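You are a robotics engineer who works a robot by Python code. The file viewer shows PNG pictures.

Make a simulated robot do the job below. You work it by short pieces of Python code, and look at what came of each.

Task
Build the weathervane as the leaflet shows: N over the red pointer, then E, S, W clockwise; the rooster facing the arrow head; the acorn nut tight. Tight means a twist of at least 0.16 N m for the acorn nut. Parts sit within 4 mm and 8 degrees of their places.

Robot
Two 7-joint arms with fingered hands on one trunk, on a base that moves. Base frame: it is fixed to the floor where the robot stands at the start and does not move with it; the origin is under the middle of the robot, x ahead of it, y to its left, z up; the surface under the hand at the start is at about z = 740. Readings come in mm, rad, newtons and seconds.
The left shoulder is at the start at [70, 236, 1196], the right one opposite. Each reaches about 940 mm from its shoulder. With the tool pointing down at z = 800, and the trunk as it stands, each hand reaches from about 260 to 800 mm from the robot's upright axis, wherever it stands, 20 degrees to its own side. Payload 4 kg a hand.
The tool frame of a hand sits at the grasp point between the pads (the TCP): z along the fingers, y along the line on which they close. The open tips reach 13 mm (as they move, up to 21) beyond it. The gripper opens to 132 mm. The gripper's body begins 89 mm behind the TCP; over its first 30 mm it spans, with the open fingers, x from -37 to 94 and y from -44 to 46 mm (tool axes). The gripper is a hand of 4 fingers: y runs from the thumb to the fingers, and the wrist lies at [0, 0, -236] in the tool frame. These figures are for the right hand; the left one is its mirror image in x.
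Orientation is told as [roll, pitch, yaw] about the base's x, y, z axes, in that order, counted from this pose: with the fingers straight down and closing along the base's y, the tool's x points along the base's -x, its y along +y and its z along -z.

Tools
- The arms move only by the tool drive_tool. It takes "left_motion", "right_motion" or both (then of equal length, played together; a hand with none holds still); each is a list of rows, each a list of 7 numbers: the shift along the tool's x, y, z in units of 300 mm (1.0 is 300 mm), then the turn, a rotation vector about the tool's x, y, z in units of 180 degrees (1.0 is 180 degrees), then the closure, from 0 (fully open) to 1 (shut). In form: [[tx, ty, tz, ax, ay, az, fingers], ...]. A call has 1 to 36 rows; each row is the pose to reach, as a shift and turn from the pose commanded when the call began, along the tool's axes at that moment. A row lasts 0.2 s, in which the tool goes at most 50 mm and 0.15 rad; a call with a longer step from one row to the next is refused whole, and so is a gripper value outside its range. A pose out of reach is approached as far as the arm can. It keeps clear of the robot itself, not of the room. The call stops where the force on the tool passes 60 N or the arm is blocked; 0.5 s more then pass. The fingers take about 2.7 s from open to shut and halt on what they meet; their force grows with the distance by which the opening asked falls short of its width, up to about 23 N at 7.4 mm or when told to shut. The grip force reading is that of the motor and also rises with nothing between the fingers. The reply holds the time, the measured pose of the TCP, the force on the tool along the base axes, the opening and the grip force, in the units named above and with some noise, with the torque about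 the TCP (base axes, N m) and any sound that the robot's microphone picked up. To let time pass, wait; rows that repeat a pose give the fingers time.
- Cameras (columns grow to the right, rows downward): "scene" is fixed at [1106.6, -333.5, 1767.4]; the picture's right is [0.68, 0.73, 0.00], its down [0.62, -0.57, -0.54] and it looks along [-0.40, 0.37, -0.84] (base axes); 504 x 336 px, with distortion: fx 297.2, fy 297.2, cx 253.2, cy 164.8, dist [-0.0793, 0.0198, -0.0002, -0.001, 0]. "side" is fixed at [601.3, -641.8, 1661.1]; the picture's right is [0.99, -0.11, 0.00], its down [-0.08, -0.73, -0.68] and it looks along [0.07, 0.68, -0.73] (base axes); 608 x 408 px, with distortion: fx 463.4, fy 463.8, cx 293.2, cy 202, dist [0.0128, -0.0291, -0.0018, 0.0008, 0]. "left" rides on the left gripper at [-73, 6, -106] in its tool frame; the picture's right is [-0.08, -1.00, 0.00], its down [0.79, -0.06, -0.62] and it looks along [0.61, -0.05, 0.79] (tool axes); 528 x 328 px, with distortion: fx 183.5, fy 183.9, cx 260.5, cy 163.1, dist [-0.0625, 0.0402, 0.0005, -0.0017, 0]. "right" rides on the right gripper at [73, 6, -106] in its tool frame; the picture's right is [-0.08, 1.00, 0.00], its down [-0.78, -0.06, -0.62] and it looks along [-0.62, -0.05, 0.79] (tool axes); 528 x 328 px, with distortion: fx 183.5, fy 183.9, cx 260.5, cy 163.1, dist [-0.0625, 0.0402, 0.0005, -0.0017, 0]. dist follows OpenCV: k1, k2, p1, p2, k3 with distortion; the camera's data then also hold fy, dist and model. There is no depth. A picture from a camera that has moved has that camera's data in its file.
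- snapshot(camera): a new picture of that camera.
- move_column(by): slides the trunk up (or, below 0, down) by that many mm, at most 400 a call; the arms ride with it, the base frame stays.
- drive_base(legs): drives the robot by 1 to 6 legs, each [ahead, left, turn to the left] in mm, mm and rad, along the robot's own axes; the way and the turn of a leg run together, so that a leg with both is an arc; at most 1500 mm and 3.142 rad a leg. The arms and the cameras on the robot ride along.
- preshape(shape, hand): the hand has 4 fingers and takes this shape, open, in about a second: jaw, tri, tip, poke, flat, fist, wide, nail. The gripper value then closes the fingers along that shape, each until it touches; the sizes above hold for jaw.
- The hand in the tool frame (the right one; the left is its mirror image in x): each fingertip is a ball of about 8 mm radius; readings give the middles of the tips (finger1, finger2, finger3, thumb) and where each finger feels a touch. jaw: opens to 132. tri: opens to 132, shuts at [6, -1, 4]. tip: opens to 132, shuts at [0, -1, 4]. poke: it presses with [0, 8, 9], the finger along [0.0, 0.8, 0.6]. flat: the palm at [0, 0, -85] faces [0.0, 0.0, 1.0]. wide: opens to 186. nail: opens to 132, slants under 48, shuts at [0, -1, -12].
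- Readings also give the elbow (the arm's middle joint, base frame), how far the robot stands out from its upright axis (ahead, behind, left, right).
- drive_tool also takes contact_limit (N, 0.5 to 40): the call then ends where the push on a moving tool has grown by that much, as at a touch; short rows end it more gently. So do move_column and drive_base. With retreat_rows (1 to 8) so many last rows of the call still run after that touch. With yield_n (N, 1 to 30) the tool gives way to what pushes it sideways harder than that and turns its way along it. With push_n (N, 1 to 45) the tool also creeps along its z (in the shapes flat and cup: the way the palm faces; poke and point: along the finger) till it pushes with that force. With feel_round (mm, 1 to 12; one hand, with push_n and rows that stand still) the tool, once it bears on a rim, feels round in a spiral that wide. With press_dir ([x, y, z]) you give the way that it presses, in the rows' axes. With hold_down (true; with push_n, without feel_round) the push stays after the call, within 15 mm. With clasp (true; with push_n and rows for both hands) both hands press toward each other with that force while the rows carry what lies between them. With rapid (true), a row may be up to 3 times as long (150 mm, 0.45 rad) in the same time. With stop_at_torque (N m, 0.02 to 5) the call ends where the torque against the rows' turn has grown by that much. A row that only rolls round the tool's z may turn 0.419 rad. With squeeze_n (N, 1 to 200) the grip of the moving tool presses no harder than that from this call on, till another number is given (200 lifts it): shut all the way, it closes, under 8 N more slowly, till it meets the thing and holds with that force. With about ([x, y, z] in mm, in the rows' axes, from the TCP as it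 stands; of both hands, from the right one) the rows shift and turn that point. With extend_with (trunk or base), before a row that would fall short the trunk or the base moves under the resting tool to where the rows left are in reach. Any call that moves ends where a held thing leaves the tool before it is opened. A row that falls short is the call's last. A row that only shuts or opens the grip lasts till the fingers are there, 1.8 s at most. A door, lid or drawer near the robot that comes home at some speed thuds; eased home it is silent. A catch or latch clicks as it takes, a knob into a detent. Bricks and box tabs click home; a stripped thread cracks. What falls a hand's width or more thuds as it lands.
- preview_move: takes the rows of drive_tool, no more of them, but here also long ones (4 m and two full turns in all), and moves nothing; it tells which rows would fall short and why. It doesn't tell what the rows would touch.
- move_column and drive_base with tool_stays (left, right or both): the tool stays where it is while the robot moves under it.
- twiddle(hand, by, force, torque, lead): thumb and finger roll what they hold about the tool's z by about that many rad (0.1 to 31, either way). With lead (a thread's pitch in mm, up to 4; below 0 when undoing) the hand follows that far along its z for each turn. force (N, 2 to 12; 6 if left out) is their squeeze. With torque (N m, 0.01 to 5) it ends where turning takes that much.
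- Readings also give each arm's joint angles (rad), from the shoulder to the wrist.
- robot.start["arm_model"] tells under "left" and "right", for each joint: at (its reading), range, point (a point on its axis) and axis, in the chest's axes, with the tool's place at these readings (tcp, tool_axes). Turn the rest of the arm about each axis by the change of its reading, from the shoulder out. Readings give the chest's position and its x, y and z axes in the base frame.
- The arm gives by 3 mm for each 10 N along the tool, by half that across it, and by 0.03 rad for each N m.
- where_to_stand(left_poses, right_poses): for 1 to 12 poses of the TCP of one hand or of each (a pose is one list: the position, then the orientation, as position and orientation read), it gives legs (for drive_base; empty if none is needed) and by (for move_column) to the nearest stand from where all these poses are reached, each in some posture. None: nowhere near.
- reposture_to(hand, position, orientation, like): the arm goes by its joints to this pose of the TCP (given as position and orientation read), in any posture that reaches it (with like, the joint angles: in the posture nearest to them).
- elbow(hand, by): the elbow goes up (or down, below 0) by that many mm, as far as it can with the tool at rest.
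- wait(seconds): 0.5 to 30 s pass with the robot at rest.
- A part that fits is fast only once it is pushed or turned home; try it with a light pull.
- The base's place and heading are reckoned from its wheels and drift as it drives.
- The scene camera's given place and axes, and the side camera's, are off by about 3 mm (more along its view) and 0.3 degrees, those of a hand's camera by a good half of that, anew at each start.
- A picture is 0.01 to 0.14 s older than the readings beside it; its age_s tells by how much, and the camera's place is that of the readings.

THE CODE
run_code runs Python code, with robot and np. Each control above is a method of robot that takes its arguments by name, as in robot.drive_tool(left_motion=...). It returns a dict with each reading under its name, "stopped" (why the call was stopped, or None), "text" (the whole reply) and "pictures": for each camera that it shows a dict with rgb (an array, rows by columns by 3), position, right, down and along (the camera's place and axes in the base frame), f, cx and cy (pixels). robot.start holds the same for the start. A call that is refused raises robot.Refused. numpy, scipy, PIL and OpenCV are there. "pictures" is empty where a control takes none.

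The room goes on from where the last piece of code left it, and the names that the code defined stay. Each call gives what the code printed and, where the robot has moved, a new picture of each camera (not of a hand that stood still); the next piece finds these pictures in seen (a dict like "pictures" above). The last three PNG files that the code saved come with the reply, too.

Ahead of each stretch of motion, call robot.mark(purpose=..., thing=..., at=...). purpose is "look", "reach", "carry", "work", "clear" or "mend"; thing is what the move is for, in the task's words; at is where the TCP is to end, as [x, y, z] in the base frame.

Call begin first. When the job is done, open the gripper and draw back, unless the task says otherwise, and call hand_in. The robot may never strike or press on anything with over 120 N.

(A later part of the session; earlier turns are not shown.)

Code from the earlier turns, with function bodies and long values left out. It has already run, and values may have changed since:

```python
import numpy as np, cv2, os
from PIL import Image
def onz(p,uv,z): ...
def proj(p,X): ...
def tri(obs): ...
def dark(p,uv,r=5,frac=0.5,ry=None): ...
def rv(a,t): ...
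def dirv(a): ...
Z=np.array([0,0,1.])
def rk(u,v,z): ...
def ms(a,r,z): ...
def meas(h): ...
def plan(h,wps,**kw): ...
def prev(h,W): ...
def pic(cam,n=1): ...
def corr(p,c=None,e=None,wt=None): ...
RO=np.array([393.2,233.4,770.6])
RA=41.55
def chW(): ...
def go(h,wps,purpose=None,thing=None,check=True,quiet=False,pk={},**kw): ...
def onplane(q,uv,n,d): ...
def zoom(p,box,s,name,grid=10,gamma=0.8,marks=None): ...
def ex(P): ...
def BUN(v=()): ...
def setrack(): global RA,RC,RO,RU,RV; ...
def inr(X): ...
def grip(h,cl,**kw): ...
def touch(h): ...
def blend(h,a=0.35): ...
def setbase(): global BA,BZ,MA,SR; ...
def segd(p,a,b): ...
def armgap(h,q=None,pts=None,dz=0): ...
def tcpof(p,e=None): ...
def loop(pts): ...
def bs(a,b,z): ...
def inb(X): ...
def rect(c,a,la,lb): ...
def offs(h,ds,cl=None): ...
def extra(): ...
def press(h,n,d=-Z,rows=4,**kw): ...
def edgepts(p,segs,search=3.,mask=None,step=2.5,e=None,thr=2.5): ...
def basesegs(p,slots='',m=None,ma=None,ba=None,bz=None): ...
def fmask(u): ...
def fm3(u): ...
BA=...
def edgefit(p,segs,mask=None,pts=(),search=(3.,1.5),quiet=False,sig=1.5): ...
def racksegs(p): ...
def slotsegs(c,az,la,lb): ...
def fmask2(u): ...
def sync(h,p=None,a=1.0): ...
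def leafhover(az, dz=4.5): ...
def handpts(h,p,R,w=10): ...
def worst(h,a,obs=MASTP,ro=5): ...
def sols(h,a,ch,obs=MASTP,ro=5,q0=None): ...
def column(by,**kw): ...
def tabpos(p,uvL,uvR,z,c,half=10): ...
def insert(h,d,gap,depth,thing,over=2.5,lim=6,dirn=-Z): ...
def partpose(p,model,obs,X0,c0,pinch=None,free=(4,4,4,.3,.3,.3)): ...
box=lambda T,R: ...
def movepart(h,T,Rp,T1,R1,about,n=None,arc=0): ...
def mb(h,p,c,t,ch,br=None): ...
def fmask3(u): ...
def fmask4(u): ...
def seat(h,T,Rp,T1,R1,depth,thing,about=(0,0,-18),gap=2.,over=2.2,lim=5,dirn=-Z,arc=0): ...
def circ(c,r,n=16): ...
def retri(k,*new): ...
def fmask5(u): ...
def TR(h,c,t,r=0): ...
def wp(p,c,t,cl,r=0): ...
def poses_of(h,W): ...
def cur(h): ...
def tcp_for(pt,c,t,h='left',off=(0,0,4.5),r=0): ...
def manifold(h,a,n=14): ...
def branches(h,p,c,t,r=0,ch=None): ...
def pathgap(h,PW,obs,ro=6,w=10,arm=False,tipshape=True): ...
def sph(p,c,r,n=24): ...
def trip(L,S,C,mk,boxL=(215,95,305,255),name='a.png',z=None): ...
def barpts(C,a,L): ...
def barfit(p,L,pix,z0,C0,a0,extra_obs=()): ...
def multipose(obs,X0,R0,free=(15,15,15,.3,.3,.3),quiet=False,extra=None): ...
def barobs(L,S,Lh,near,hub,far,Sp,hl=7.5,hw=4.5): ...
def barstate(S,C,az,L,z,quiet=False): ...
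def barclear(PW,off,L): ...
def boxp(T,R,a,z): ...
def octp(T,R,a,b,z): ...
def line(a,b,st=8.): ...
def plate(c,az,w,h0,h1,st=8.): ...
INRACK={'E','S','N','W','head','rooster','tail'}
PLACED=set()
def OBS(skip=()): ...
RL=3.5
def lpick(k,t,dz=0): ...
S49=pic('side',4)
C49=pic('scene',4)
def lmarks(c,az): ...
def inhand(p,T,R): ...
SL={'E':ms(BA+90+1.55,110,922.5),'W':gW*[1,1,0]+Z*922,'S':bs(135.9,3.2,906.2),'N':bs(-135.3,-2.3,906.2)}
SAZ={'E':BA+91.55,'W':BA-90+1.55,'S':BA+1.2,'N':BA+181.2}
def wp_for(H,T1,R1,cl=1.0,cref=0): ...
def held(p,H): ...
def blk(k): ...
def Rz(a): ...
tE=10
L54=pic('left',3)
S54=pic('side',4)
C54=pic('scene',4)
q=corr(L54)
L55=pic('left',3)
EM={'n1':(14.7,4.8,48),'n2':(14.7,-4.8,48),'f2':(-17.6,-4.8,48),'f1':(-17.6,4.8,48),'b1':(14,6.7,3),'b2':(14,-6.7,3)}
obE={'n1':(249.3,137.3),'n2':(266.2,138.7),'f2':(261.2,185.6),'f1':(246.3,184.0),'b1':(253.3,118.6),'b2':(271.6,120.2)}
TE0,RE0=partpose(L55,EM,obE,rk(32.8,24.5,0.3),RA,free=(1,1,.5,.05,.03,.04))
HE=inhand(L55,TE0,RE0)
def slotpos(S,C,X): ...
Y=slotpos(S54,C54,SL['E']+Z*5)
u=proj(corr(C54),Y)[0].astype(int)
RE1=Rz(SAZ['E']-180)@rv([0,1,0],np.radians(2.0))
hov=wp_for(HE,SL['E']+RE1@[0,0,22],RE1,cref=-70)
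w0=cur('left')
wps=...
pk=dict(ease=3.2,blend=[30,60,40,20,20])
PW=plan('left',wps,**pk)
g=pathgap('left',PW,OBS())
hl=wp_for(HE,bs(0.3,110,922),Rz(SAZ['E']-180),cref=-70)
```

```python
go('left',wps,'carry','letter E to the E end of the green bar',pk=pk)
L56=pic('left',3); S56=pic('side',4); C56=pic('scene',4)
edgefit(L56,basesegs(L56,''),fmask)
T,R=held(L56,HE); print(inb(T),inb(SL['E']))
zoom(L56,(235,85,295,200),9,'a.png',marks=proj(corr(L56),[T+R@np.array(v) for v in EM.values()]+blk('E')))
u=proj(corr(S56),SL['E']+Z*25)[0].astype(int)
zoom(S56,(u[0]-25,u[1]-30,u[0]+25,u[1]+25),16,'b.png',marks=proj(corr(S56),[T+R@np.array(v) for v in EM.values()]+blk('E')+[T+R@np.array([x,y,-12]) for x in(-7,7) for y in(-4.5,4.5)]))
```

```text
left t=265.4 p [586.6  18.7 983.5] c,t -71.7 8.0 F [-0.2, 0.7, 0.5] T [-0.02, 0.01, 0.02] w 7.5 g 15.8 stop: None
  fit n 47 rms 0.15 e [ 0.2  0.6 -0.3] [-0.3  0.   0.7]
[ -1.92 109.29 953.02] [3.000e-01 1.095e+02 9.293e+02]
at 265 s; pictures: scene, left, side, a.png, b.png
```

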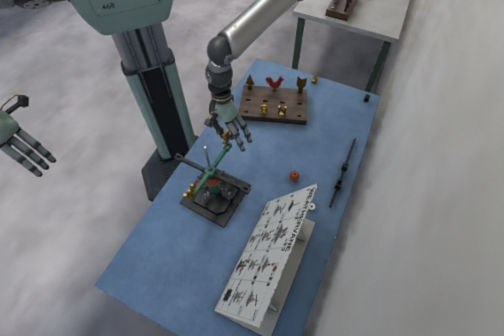

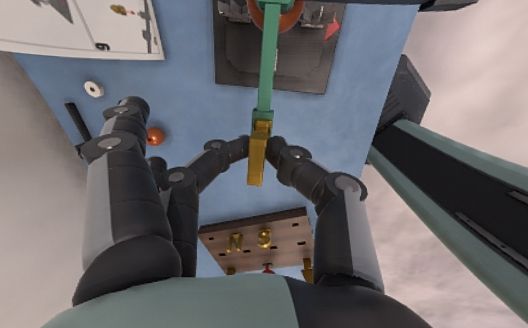

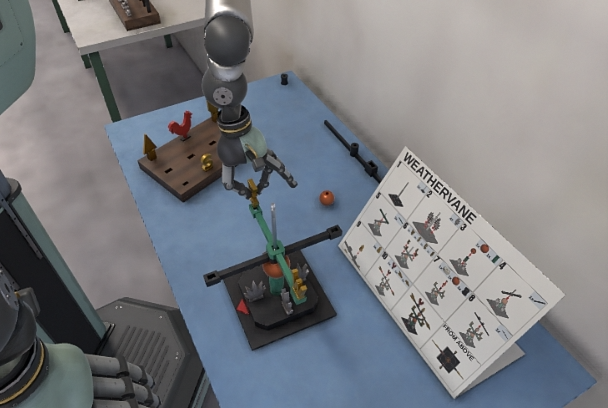

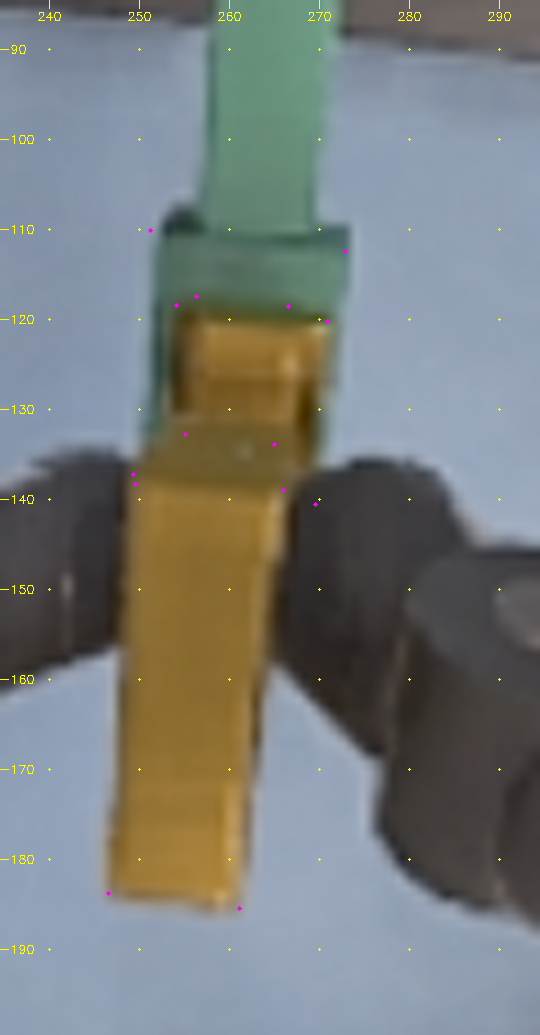

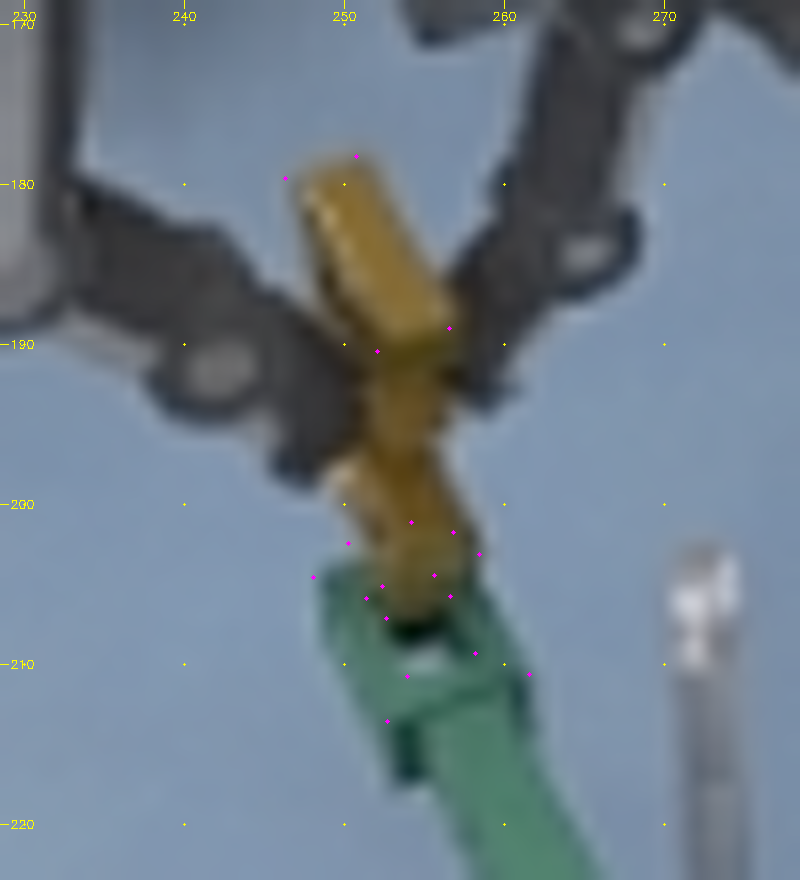

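```python
R0=Rz(SAZ['E']-180)@rv([0,1,0],np.radians(3.4))
Tb,Rb=multipose([(L56,(14,10,0),(251.9,110.2),.4),(L56,(14,-10,0),(273.3,112.0),.4),(L56,(14,10,-16),(253.6,107.3),.8),(L56,(14,-10,-16),(273.3,109.6),.8),(S56,(14,-10,0),(253.0,213.6),.5),(S56,(-14,-10,0),(248.4,204.3),.5)],SL['E'],R0,free=(1,1,.7,.02,.005,.005)); print(inb(Tb))
ob={k:np.array(v)+[0,.15] for k,v in obE.items()}
T2,R2=partpose(L56,EM,ob,T,SAZ['E']-180,free=(.7,.7,.4,.05,.05,.04)); print(inb(T2),inb(T2+R2@[0,0,-12]))
R1=Rz(SAZ['E']-180)@rv([0,1,0],np.radians(2.0))
left=seat('left',T2,R2,Tb,R1,14,'letter E into its slot',about=(0,0,-12),gap=3,over=8,lim=5)
L57=pic('left',3); S57=pic('side',4); C57=pic('scene',4)
edgefit(L57,basesegs(L57,''),fmask)
T,R=held(L57,inhand(L56,T2,R2)); print(inb(T))
a=zoom(L57,(240,100,285,146),14,None,gamma=.7,marks=proj(corr(L57),[T+R@np.array(v) for v in EM.values()]+rect(T,SAZ['E'],14,10)))
u=proj(corr(S57),SL['E']+Z*10)[0].astype(int)
b=zoom(S57,(u[0]-20,u[1]-25,u[0]+20,u[1]+21),14,None,marks=proj(corr(S57),rect(bs(0,110,922.3),SAZ['E'],14,10)))
Image.fromarray(np.hstack([a,b])).save('a.png')
```

```text
resid [[-0.2, -0.2], [-0.1, 0.3], [-0.1, -0.2], [0.1, -0.3], [-0.4, 0.3], [-0.5, 0.0]]
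  T-X0 (part axes) [-0.04 -0.32  0.07] rot deg [0.07 0.23 0.01] sd [0.2 0.3 0.6] [1.  0.3 0.3]
[-2.0000e-02  1.0953e+02  9.2938e+02]
  resid [[0.1, -0.1], [-0.1, 0.2], [-0.1, -0.1], [0.2, -0.1], [0.7, -0.1], [-0.8, 0.1]] sd [0.2 0.2 0.3] [0.3 0.3 0.4]
  rot deg (part axes) [0.3 2.2 0.2] pinch in part [ 0.  -0.2 26.2]
[ -1.91 109.35 953.28] [ -1.85 109.8  941.29]
left t=268.1 p [589.4  21.  952.5] c,t -71.7 8.3 F [-1.0, 1.4, 0.5] T [-0.02, 0.03, 0.0] w 7.5 g 15.9 stop: None
    ['left_mean force: [0.2, 0.27, 0.33]']
  left to go -5.2
  fit n 47 rms 0.18 e [ 0.8 -0.7 -0.2] [0.8 0.8 0.3]
[  1.19 110.22 922.42]
at 268 s; pictures: scene, left, side, a.png
```

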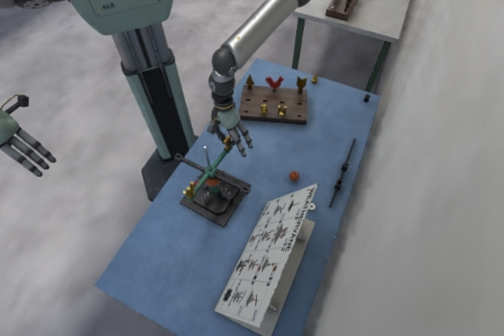

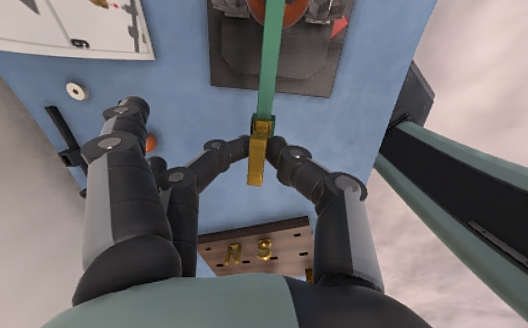

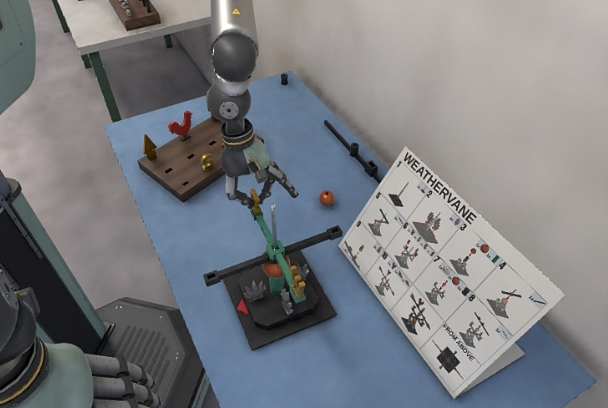

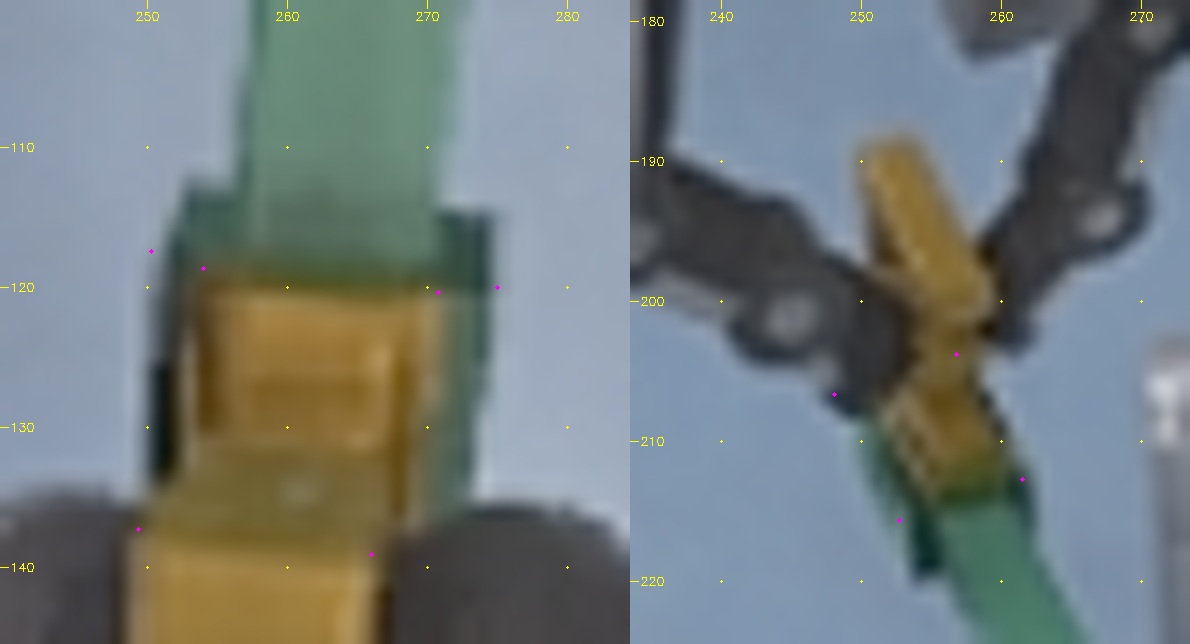

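```python
robot.mark(purpose='clear',thing='letter E',at=[float(a) for a in meas('left')[0]])
grip('left',0.74); sync('left'); PLACED.add('E'); SL['E']=bs(1.2,110,922.3)
L58=pic('left',3)
w0=cur('left'); tN=0
wps=[wp(w0[:3]+Z*50+dirv(BA+90)*12,w0[3],w0[4],.72,RL),wp((555,190,985),-15,3,.72,RL),wp(lpick('N',tN,85)+np.array([3,-20,0]),RA,tN,0.72,RL),wp(lpick('N',tN,46),RA,tN,0.72,RL)]
pk=dict(ease=2.5,blend=[28,70,30,20])
PW=plan('left',wps,**pk); g=pathgap('left',PW,OBS()); print(g); assert min(g[2:-2])>=22
go('left',wps,'reach','letter N',pk=pk)
L59=pic('left',3); S59=pic('side',4); C59=pic('scene',4)
edgefit(L59,racksegs(L59),fmask)
zoom(L59,(225,85,305,175),10,'b.png',marks=proj(corr(L59),lmarks(rk(193,24.7,0),RA)+[rk(193,24.7,26.5)]))
u=proj(corr(S59),ms(0,0,930))[0].astype(int)
zoom(S59,(u[0]-45,u[1]-65,u[0]+50,u[1]+65),7,'a.png',marks=proj(corr(S59),blk('W')+blk('E')))
```

```text
left t=270.1 p [589.3  20.7 952.3] c,t -71.7 8.3 F [0.2, 0.2, 0.5] T [0.0, 0.01, 0.03] w 35.8 g 0.0 stop: None
{'left_fingertips': [[-23.1, 101.3, -12.1], [0.2, 25.0, 4.6], [22.7, 100.1, -10.7], [0.2, -25.8, 3.4]]} {}
  sync [-0.1  0.8  2.6] [-1.2 -2.9  4. ]
[8, 12, 24, 29, 40, 54, 69, 82, 97, 108, 121, 136, 124, 109, 94, 82, 66, 45, 30, 23]
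left t=275.3 p [520.8 380.1 847.7] c,t 41.2 -0.2 F [0.3, 1.1, 0.4] T [-0.05, -0.01, 0.01] w 37.9 g 0.1 stop: None
  fit n 32 rms 0.11 e [-0.2 -0.5  0.7] [ 0.   0.7 -0.5]
at 275 s; pictures: scene, left, side, b.png, a.png
```

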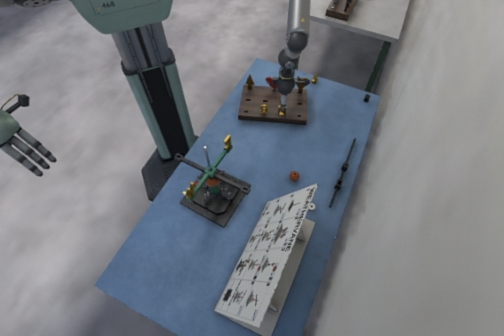

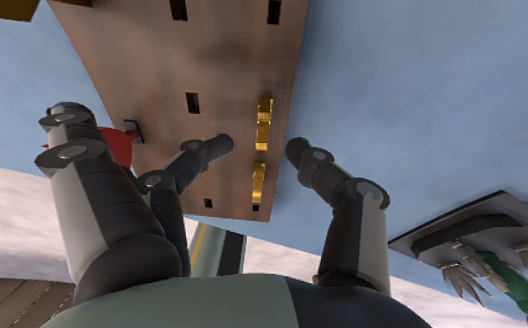

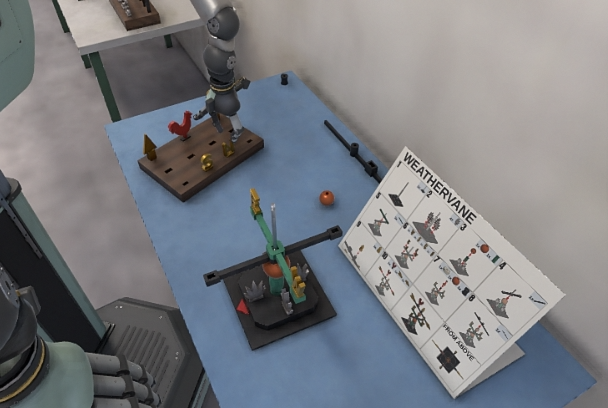

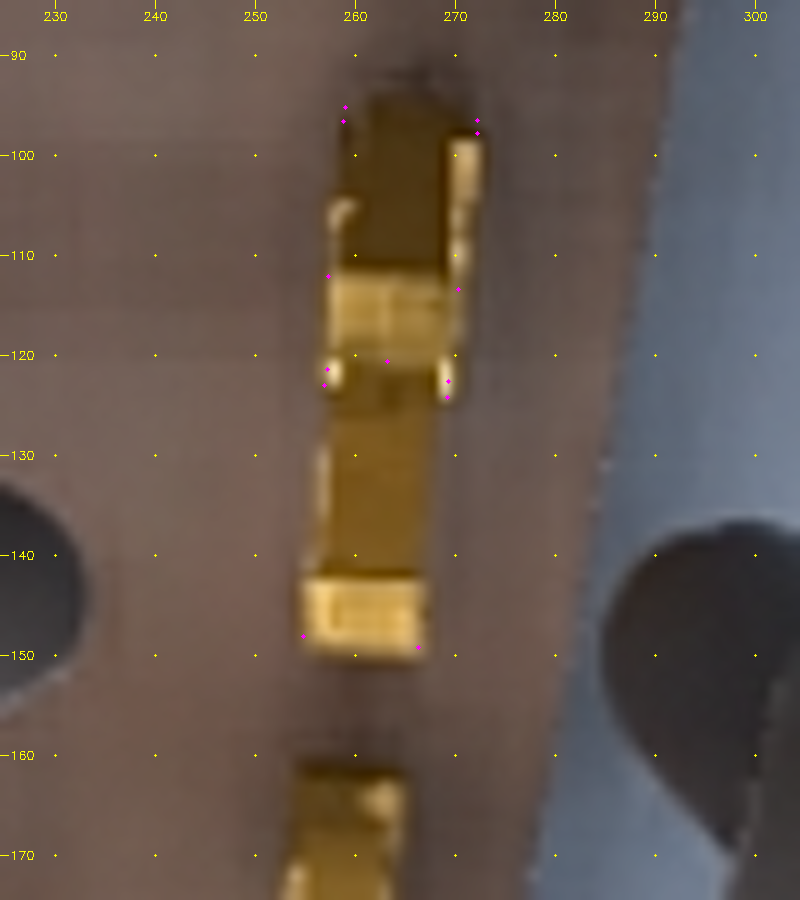

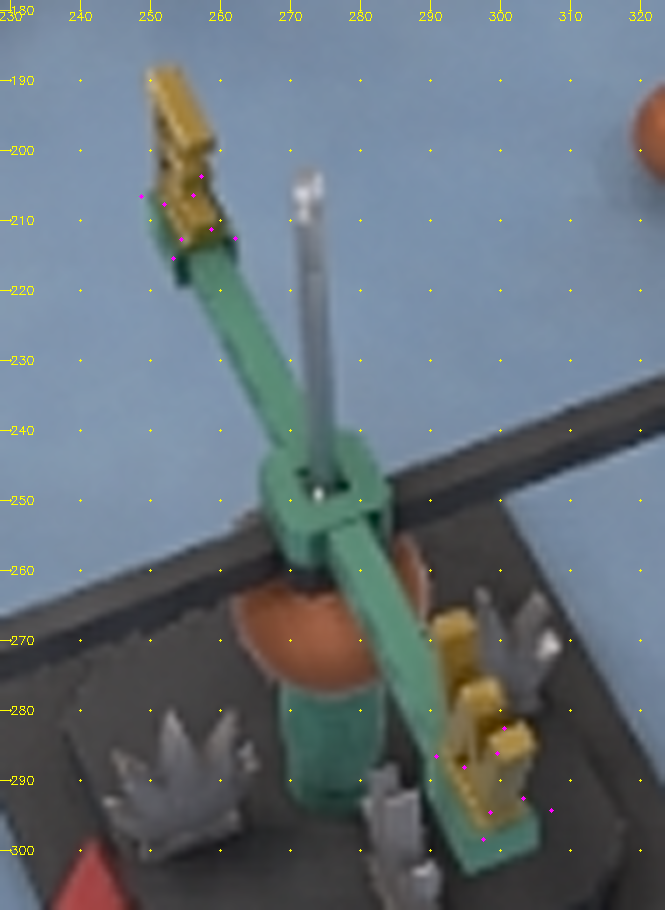

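```python
q=corr(L59)
for uv,h in(((257.6,111.6),48),((269.8,112.6),48),((269.2,121),48),((257.2,120),48),((255.3,142),48),((267.2,142.8),48),((266.6,150.6),48),((254.8,149.7),48),((258.7,96.3),3),((272.7,97.8),3)): print(inr(onz(q,uv,RO[2]+h)))
sync('left',L59)
go('left',[wp(lpick('N',tN)+rk(-1.3,-1.0,0)-RO,RA,tN,0.76,RL)],'reach','letter N',contact_limit=6)
robot.mark(purpose='reach',thing='letter N: pinch',at=[float(a) for a in meas('left')[0]])
grip('left',1.0,squeeze_n=16)
L60=pic('left',3); edgefit(L60,racksegs(L60),fmask)
zoom(L60,(235,95,290,195),10,'a.png',marks=proj(corr(L60),lmarks(rk(192.7,24.7,0),RA)+[rk(192.7,24.7,26.5)]))
```

```text
[210.   29.5  48. ]
[210.1  20.2  48. ]
[203.2  19.9  48. ]
[203.   29.4  48. ]
[182.8  29.7  48. ]
[183.1  19.6  48. ]
[175.1  19.3  48. ]
[174.9  29.7  48. ]
[207.   31.4   3. ]
[206.8  17.7   3. ]
  sync [-0.2 -0.6 -0.7] [-2.7  0.5 -3.1]
left t=277.6 p [521.2 380.  802.3] c,t 41.2 -0.2 F [0.1, -0.8, 0.5] T [0.01, -0.02, -0.02] w 30.9 g 0.1 stop: None
left t=279.5 p [521.1 380.1 802.4] c,t 41.2 -0.2 F [-1.0, -0.6, -0.6] T [0.01, -0.01, 0.01] w 4.4 g 15.8 stop: None
{'left_fingertips': [[-23.4, 91.7, -3.6], [0.3, 10.3, 4.9], [22.7, 91.0, -2.9], [-0.5, -11.0, 2.8]], 'left_touch': [None, [-0.4, 6.0, 4.9], None, [-0.2, -3.9, 3.6]]} {}
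  fit n 27 rms 0.06 e [-0.7 -0.6  0.6] [ 0.1  0.3 -0.3]
at 280 s; pictures: scene, left, side, a.png
```

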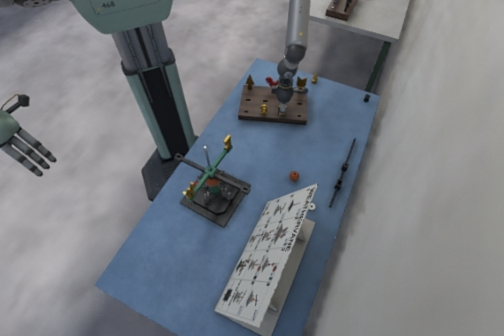

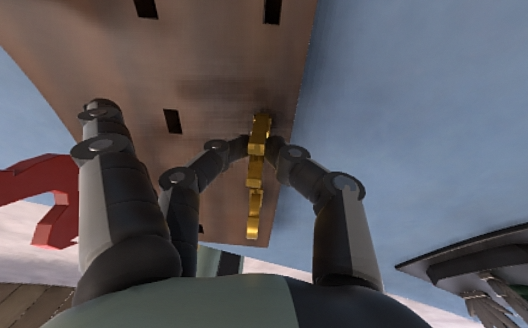

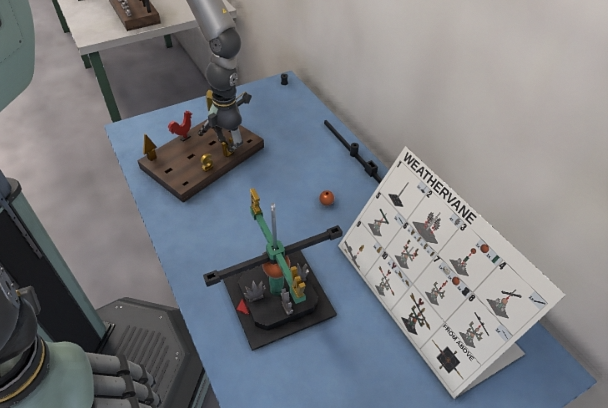

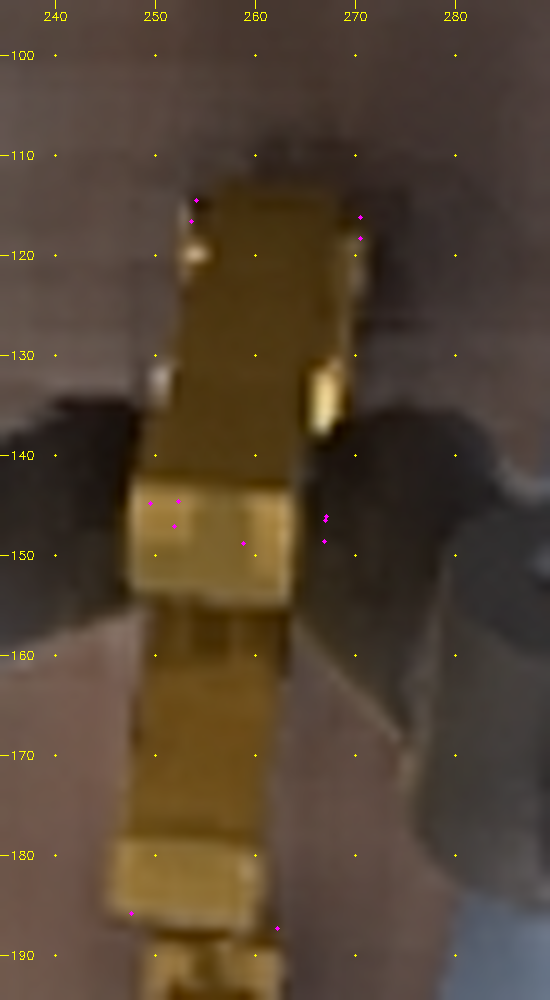

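```python
NM={'n1':(17.3,4.8,48),'n2':(17.3,-4.8,48),'n3':(10.4,-4.8,48),'n4':(10.4,4.8,48),'f2':(-17.7,-4.9,48),'f1':(-17.7,4.9,48),'b1':(14.2,6.8,3),'b2':(14.2,-6.8,3)}
obN={'n1':(247.6,142.4),'n2':(264.2,143.7),'n3':(263.4,155.2),'n4':(247.1,153.8),'f2':(260.1,187.6),'f1':(245.3,186.2),'b1':(252.8,115.2),'b2':(271.2,117.2)}
TN0,RN0=partpose(L60,NM,obN,rk(192.7,24.6,0.2),RA,free=(1,1,.5,.05,.03,.04)); print(inr(TN0))
HN=inhand(L60,TN0,RN0); print(HN[0].round(1))
SL['N']=slotpos(S59,C59,SL['N']); SL['S']=slotpos(S59,C59,SL['S']); d=SL['S']-SL['N']; SAZ['S']=np.degrees(np.arctan2(d[1],d[0])); SAZ['N']=SAZ['S']+180; print(SAZ['S']-BA)
hov=wp_for(HN,SL['N']+Z*22,Rz(SAZ['S']),cref=18); print(np.round(hov,1))
w0=cur('left'); INRACK.discard('N')
wps=[wp(w0[:3]+Z*60,RA,tN,1,RL),wp((490,200,960),34,0,1,RL),wp((462,-30,1015),22,hov[4],1,hov[6]),wp(np.array(hov[:3])+Z*30,hov[3],hov[4],1,hov[6]),hov]
pk=dict(ease=3.2,blend=[30,60,50,25,20])
PW=plan('left',wps,**pk); g=pathgap('left',PW,OBS()); print(g); prev('left',PW)
print(pathgap('left',[wp_for(HN,SL['N']-Z*6,Rz(SAZ['S']),cref=18)],OBS()))
```

```text
resid [[-0.1, 0.3], [0.2, 0.9], [-0.1, -0.6], [-0.0, -1.1], [-0.2, 0.5], [0.4, 0.2], [0.4, -0.0], [-0.5, -0.1]] sd [0.3 0.2 0.3] [0.3 0.3 0.3]
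  rot deg (part axes) [-1.5 -0.1 -0. ] pinch in part [ 0.8 -0.8 26.1]
[1.932e+02 2.490e+01 1.000e-01]
[ 0.7 -1.5 30.1]
  slot [-1.3549e+02 -7.1000e-01  9.0617e+02] [[-0.0, -0.0], [-0.0, 0.0]]
  slot [136.04   2.05 906.23] [[-0.2, -0.2], [-0.0, 0.2]]
0.58237230331261
[ 4.939e+02 -1.274e+02  9.583e+02  1.860e+01 -2.000e-01  1.000e+00
  5.100e+00]
[31, 31, 37, 50, 72, 90, 108, 130, 107, 90, 86, 91, 92, 99, 80, 56, 43, 35, 33]
19 rows: every row is in reach
left fingertips at the last pose, as now bent (base frame): [[486.0, -35.0, 969.0], [489.0, -119.0, 954.0], [443.0, -51.0, 969.0], [496.0, -139.0, 954.0]]
[14]
at 280 s; pictures: scene, side
```

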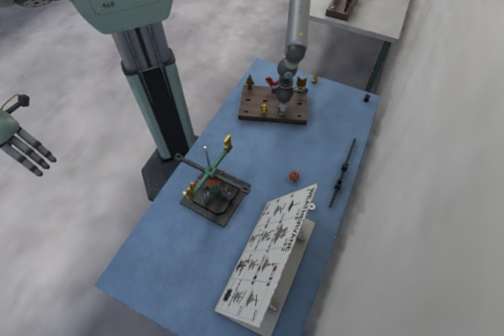

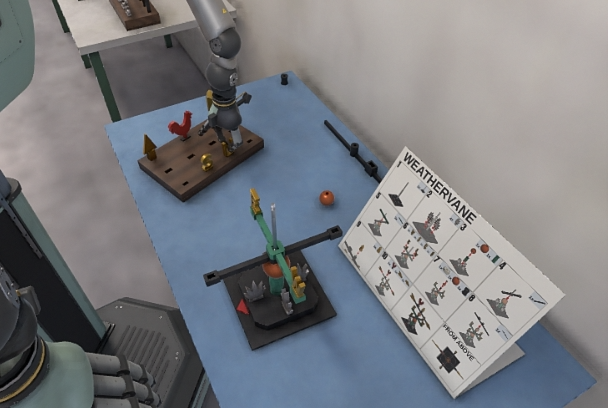

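```python
go('left',wps,'carry','letter N to the black bar, over the red pointer',pk=pk)
L61=pic('left',3); S61=pic('side',4); C61=pic('scene',4)
edgefit(L61,basesegs(L61,''),fmask)
T,R=held(L61,HN); print(inb(T),inb(SL['N']))
zoom(L61,(235,85,295,195),9,'a.png',marks=proj(corr(L61),[T+R@np.array(v) for v in NM.values()]+blk('N')),gamma=.6)
u=proj(corr(S61),SL['N']+Z*25)[0].astype(int)
zoom(S61,(u[0]-25,u[1]-30,u[0]+25,u[1]+25),16,'b.png',marks=proj(corr(S61),[T+R@np.array(v) for v in NM.values()]+blk('N')+[T+R@np.array([x,y,-12]) for x in(-7,7) for y in(-4.5,4.5)]),gamma=.6)
```

```text
left t=284.2 p [ 494.7 -128.5  958.9] c,t 18.7 0.0 F [0.6, -0.3, -0.2] T [-0.01, 0.01, 0.02] w 4.3 g 15.9 stop: None
  fit n 43 rms 0.11 e [ 1.3 -0.  -0.1] [0.1 0.7 1. ]
[-135.31   -1.02  927.95] [-1.3549e+02 -7.1000e-01  9.0617e+02]
at 284 s; pictures: scene, left, side, a.png, b.png
```

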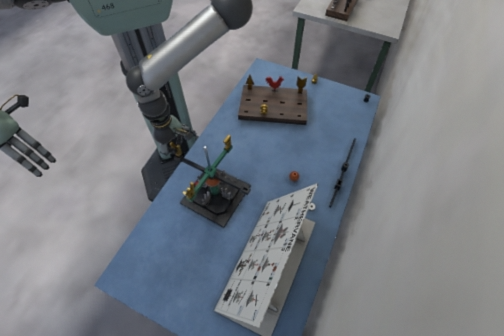

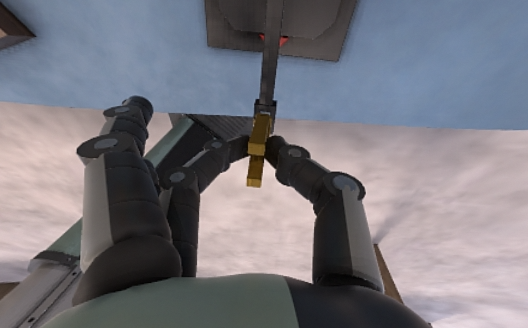

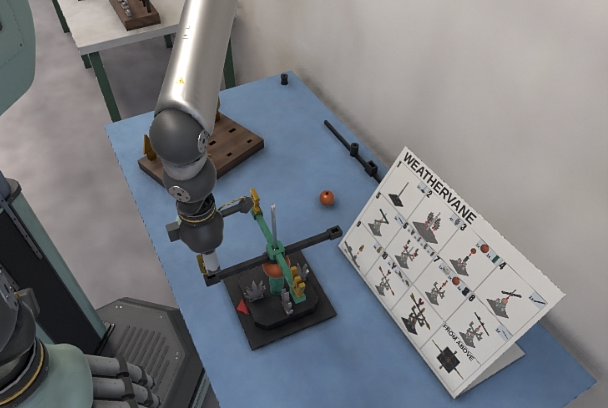

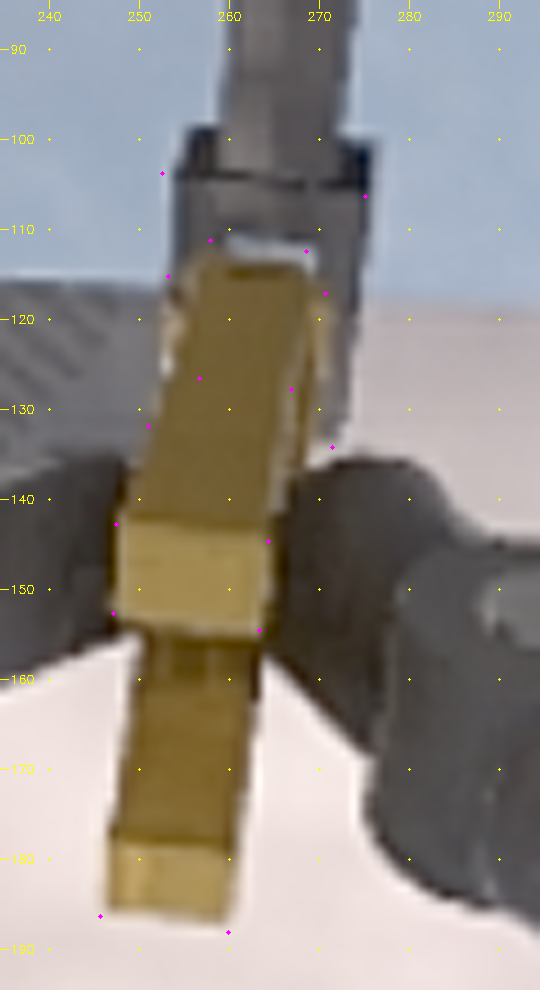

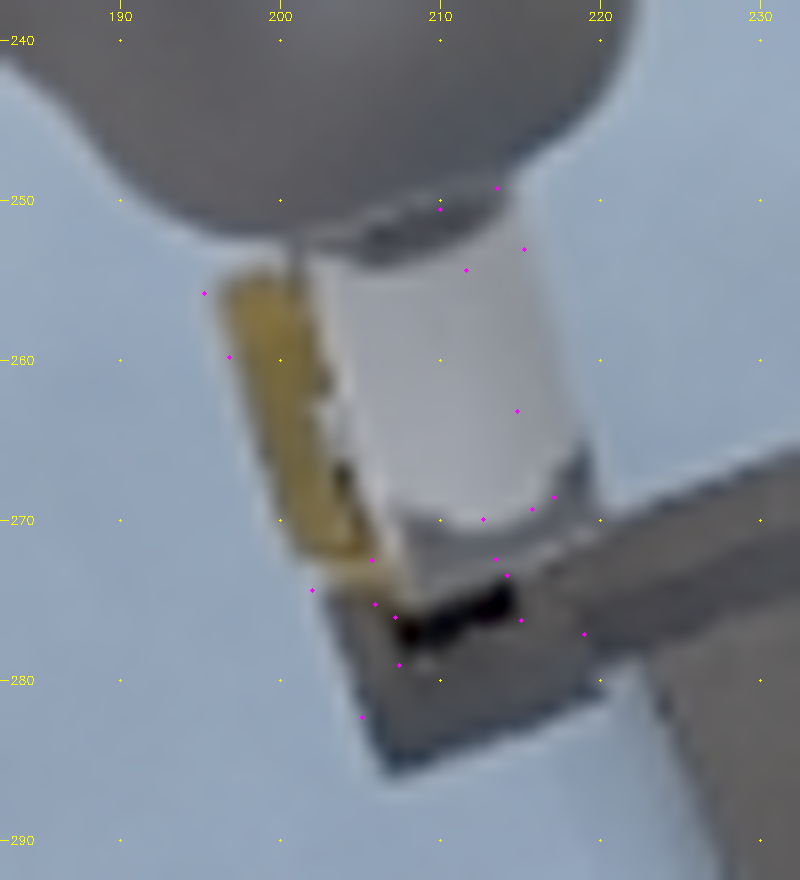

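```python
R0=Rz(SAZ['S'])
Tb,Rb=multipose([(L61,(14,10,0),(253.9,103.4),.4),(L61,(14,-10,0),(276.2,105.7),.4),(L61,(14,10,-16),(255.4,98.3),.8),(L61,(14,-10,-16),(276.5,100.3),.8),(L61,(7.65,4.85,0),(259.2,110.3),.4),(L61,(7.65,-4.85,0),(269.9,111.5),.4),(L61,(-14,-10,0),(272.6,133.4),.5)],SL['N'],R0,free=(1.5,1.5,.3,.01,.005,.01)); print(inb(Tb))
ob={'n1':(247.7,142.1),'n2':(264.7,143.5),'n3':(263.8,155.2),'n4':(247.3,153.8),'f2':(260.3,187.1),'f1':(246.0,185.6),'b1':(252.9,115.0),'b2':(271.4,117.0)}
T2,R2=partpose(L61,NM,ob,T,SAZ['S'],free=(.7,.7,.4,.05,.05,.04)); print(inb(T2),inb(T2+R2@[0,0,-12]))
SL['N']=Tb
left=seat('left',T2,R2,Tb,R0,14,'letter N into its slot',about=(0,0,-12),gap=3,over=4,lim=4)
L62=pic('left',3); S62=pic('side',4); C62=pic('scene',4)
edgefit(L62,basesegs(L62,''),fmask)
T,R=held(L62,inhand(L61,T2,R2)); print(inb(T))
a=zoom(L62,(240,100,285,146),14,None,gamma=.6,marks=proj(corr(L62),[T+R@np.array(v) for v in NM.values()]+rect(T,SAZ['N'],14,10)))
u=proj(corr(S62),SL['N']+Z*10)[0].astype(int)
b=zoom(S62,(u[0]-20,u[1]-25,u[0]+20,u[1]+21),14,None,marks=proj(corr(S62),rect(SL['N'],SAZ['N'],14,10)),gamma=.6)
Image.fromarray(np.hstack([a,b])).save('a.png')
Y=slotpos(S62,C62,SL['S'])
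```

```text
resid [[-0.1, -0.3], [0.2, -0.1], [0.3, -1.1], [0.1, -0.8], [-0.1, 0.3], [-0.1, 0.3], [0.1, 0.3]]
  T-X0 (part axes) [ 0.69 -1.04 -0.07] rot deg [0.05 0.03 0.09] sd [0.2 0.2 0.3] [0.5 0.3 0.5]
[-134.79   -1.75  906.11]
  resid [[0.1, 0.5], [-0.1, 1.0], [-0.2, -0.8], [0.1, -1.2], [-0.0, 0.6], [0.1, 0.5], [0.4, -0.1], [-0.5, -0.2]] sd [0.3 0.2 0.3] [0.3 0.3 0.3]
  rot deg (part axes) [-0.  -0.4  0.3] pinch in part [ 0.7 -0.7 26.4]
[-135.11   -1.14  927.67] [-135.04   -1.15  915.67]
left t=286.8 p [ 494.5 -126.9  933.2] c,t 18.4 -0.7 F [0.0, 0.9, 0.8] T [0.02, 0.01, 0.0] w 4.4 g 15.6 stop: None
    ['left_mean force: [-0.28, -0.32, 0.78]']
  left to go -3.5
  fit n 44 rms 0.09 e [0.6 0.2 0.7] [-0.5  0.3  0.6]
[-136.02   -1.67  901.86]
  slot [1.3542e+02 8.9000e-01 9.1220e+02] [[-0.0, -0.0], [-0.0, 0.0]]
at 287 s; pictures: scene, left, side, a.png
```

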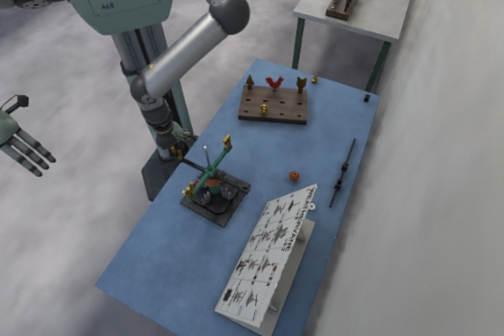

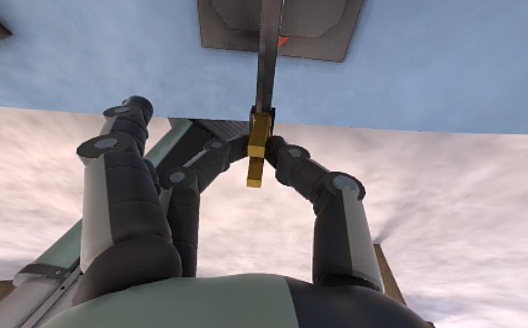

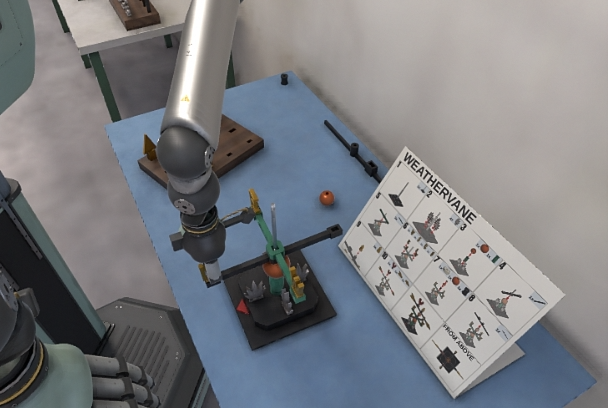

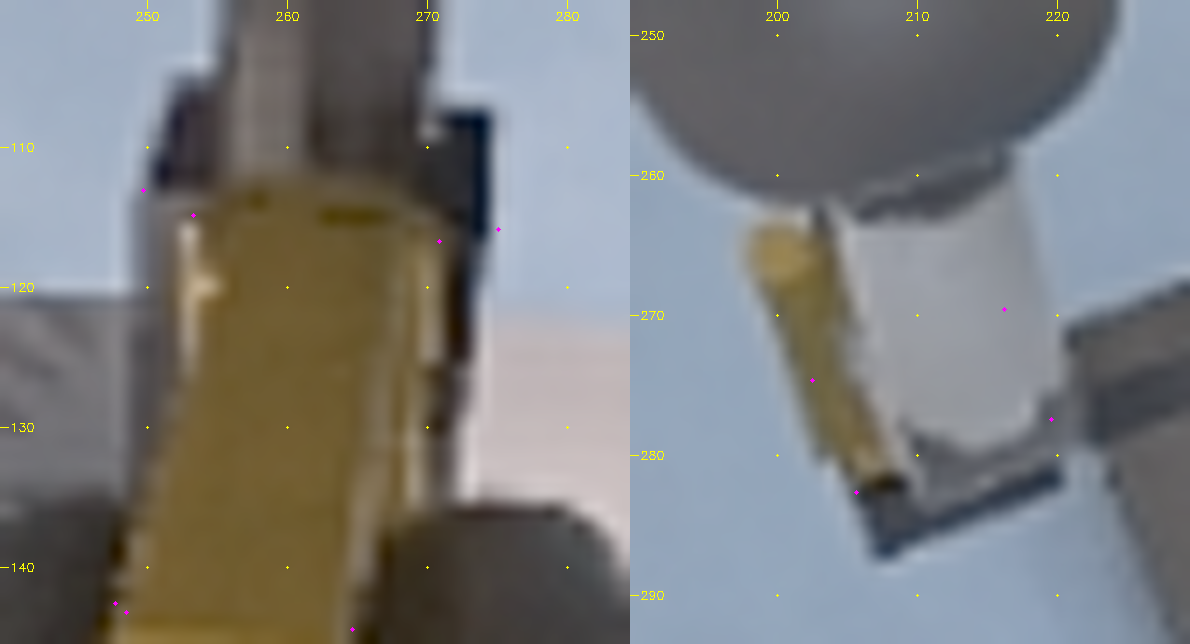

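```python
robot.mark(purpose='clear',thing='letter N',at=[float(a) for a in meas('left')[0]])
grip('left',0.74); sync('left'); PLACED.add('N')
w0=cur('left'); tS=0
wps=[wp(w0[:3]+Z*62,w0[3],w0[4],.72,RL),wp((455,-20,1005),24,0,.72,RL),wp((465,200,930),36,0,.72,RL),wp(lpick('S',tS,80)+np.array([0,-20,0]),RA,tS,0.72,RL),wp(lpick('S',tS,46),RA,tS,0.72,RL)]
pk=dict(ease=2.5,blend=[30,60,60,30,20])
PW=plan('left',wps,**pk); g=pathgap('left',PW,OBS()); print(g); assert min(g[2:-2])>=22
go('left',wps,'reach','letter S',pk=pk)
L63=pic('left',3); S63=pic('side',4); C63=pic('scene',4)
edgefit(L63,racksegs(L63),fmask)
zoom(L63,(225,85,305,175),10,'b.png',marks=proj(corr(L63),lmarks(rk(112.7,24.7,0),RA)+[rk(112.7,24.7,26.5)]))
u=proj(corr(S63),ms(0,0,930))[0].astype(int)
zoom(S63,(u[0]-85,u[1]-65,u[0]+80,u[1]+65),6,'a.png',marks=proj(corr(S63),blk('N')+blk('S')))
Y=slotpos(S63,C63,SL['S']+Z*5)
```

```text
left t=288.5 p [ 494.8 -126.9  933.1] c,t 18.4 -0.7 F [-0.3, 0.4, -0.1] T [-0.01, -0.03, -0.01] w 34.5 g 0.0 stop: None
{'left_fingertips': [[-22.8, 102.3, -11.4], [-0.2, 25.6, 4.5], [23.4, 98.3, -7.9], [0.3, -26.9, 2.6]]} {}
  sync [0.2 0.8 0.4] [-0.6  1.5  3.1]
[9, 13, 27, 41, 71, 98, 96, 87, 89, 107, 106, 84, 64, 44, 30, 23]
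left t=292.8 p [460.7 325.5 847.5] c,t 41.4 0.1 F [0.7, -0.3, -0.1] T [-0.01, -0.01, -0.01] w 36.1 g 0.1 stop: None
  fit n 21 rms 0.35 e [ 0.7  0.1 -0.1] [-0.1  0.6 -0.1]
  slot [1.3570e+02 7.9000e-01 9.0776e+02] [[0.0, 0.0], [0.0, -0.0]]
at 293 s; pictures: scene, left, side, b.png, a.png
```

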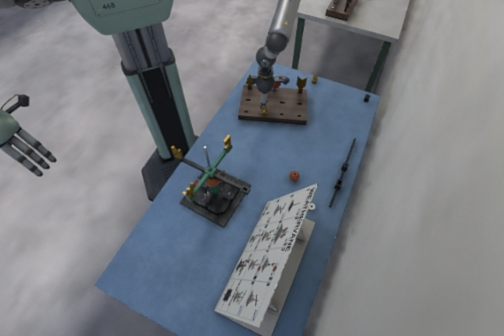

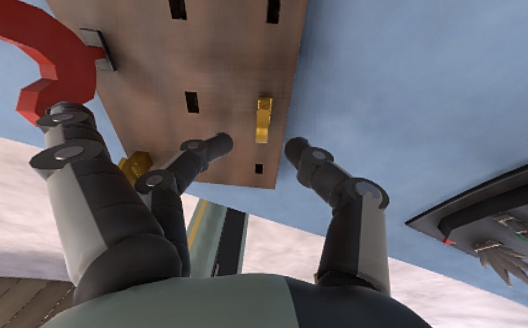

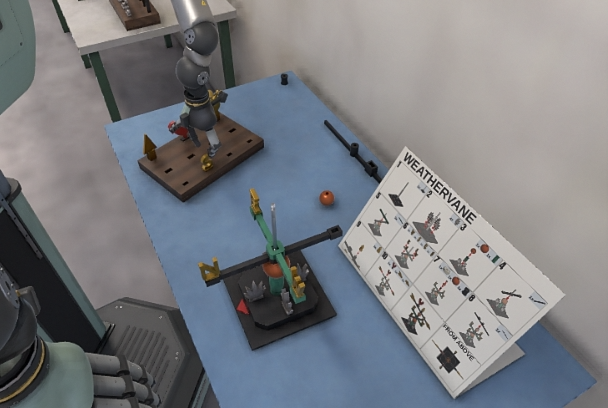

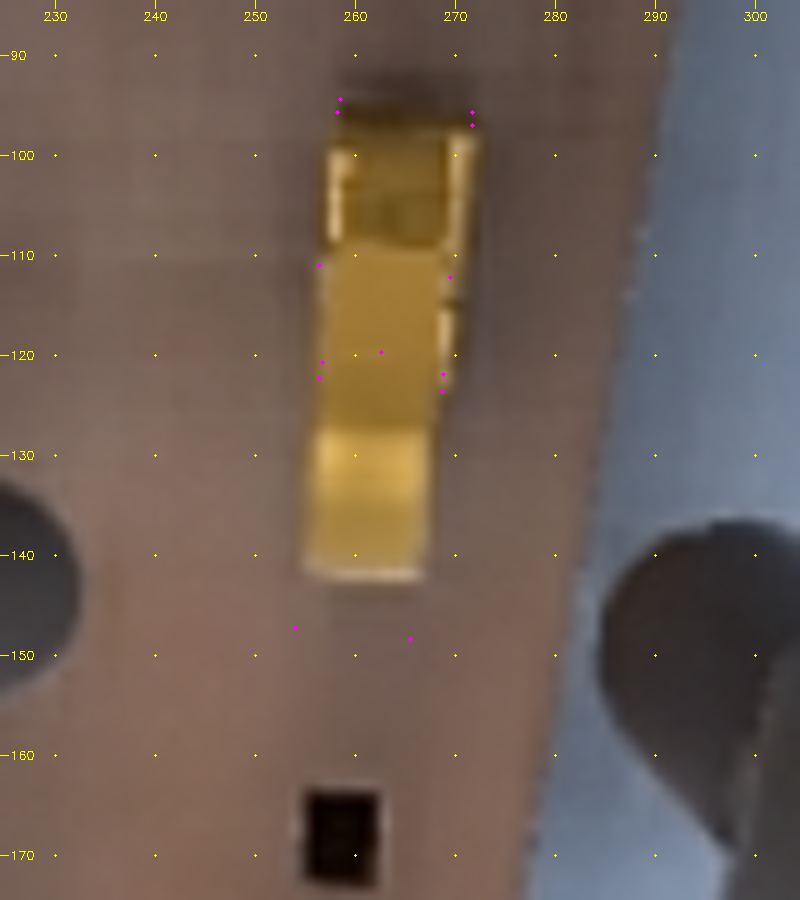

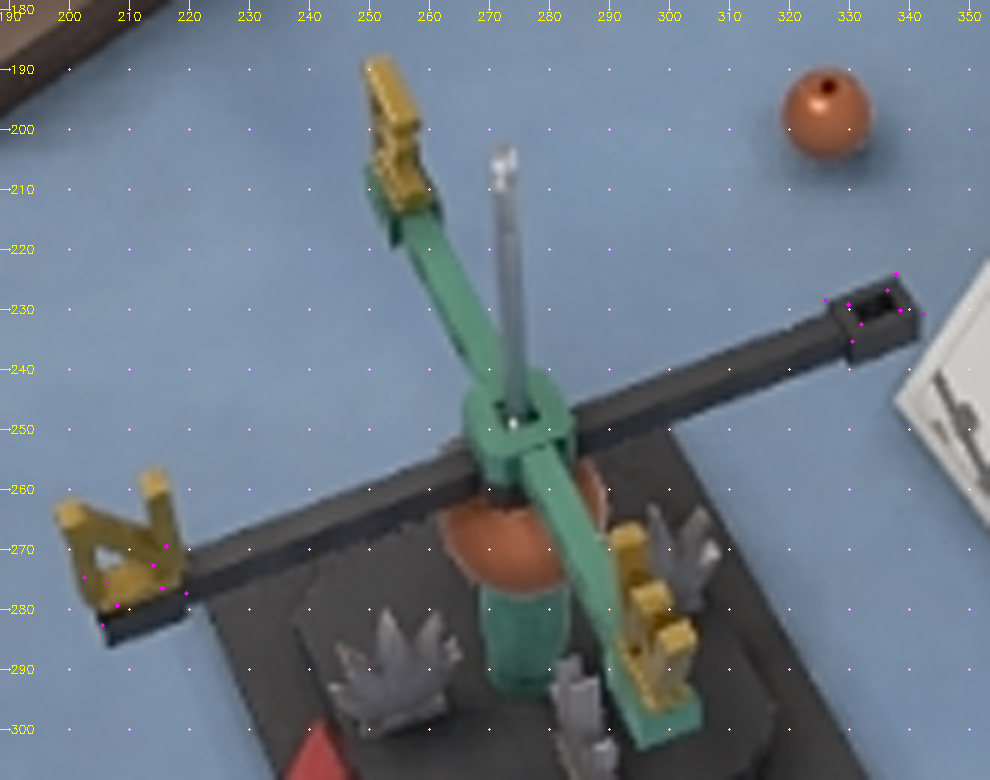

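```python
q=corr(L63)
for uv,h in(((257.0,108.3),40),((269.0,109.4),40),((254.8,141.8),44.5),((266.7,142.8),44.5),((258.2,96.0),3),((272.3,97.6),3)): print(inr(onz(q,uv,RO[2]+h)))
sync('left',L63)
go('left',[wp(lpick('S',tS)+rk(-1.5,-0.8,0)-RO,RA,tS,0.76,RL)],'reach','letter S',contact_limit=6)
robot.mark(purpose='reach',thing='letter S: pinch',at=[float(a) for a in meas('left')[0]])
grip('left',1.0,squeeze_n=16)
L64=pic('left',3); edgefit(L64,racksegs(L64),fmask)
zoom(L64,(235,95,290,195),10,'a.png',marks=proj(corr(L64),lmarks(rk(112.5,24.7,0),RA)+[rk(112.5,24.7,26.5)]))
```

```text
[128.2  29.8  40. ]
[128.3  20.2  40. ]
[99.7 29.6 44.5]
[99.9 19.2 44.5]
[126.1  31.3   3. ]
[125.9  17.5   3. ]
  sync [-0.5 -2.1 -0.9] [ 1.2  0.  -0.9]
left t=295.0 p [460.4 326.7 802. ] c,t 41.2 -0.1 F [-0.6, -0.1, -0.1] T [-0.02, 0.02, 0.0] w 30.7 g 0.1 stop: None
left t=296.9 p [460.3 326.9 802.1] c,t 41.4 0.1 F [-0.1, 0.7, -0.1] T [0.01, 0.0, 0.0] w 5.0 g 16.1 stop: None
{'left_fingertips': [[-23.4, 87.3, -0.2], [-0.1, 10.7, 4.1], [23.0, 90.9, -2.7], [-0.7, -10.0, 2.5]], 'left_touch': [None, [0.0, 6.2, 3.9], None, [-0.3, -3.4, 3.8]]} {}
  fit n 28 rms 0.26 e [-0.7 -0.8  1.1] [ 0.6  0.5 -0.4]
at 297 s; pictures: scene, left, side, a.png
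```

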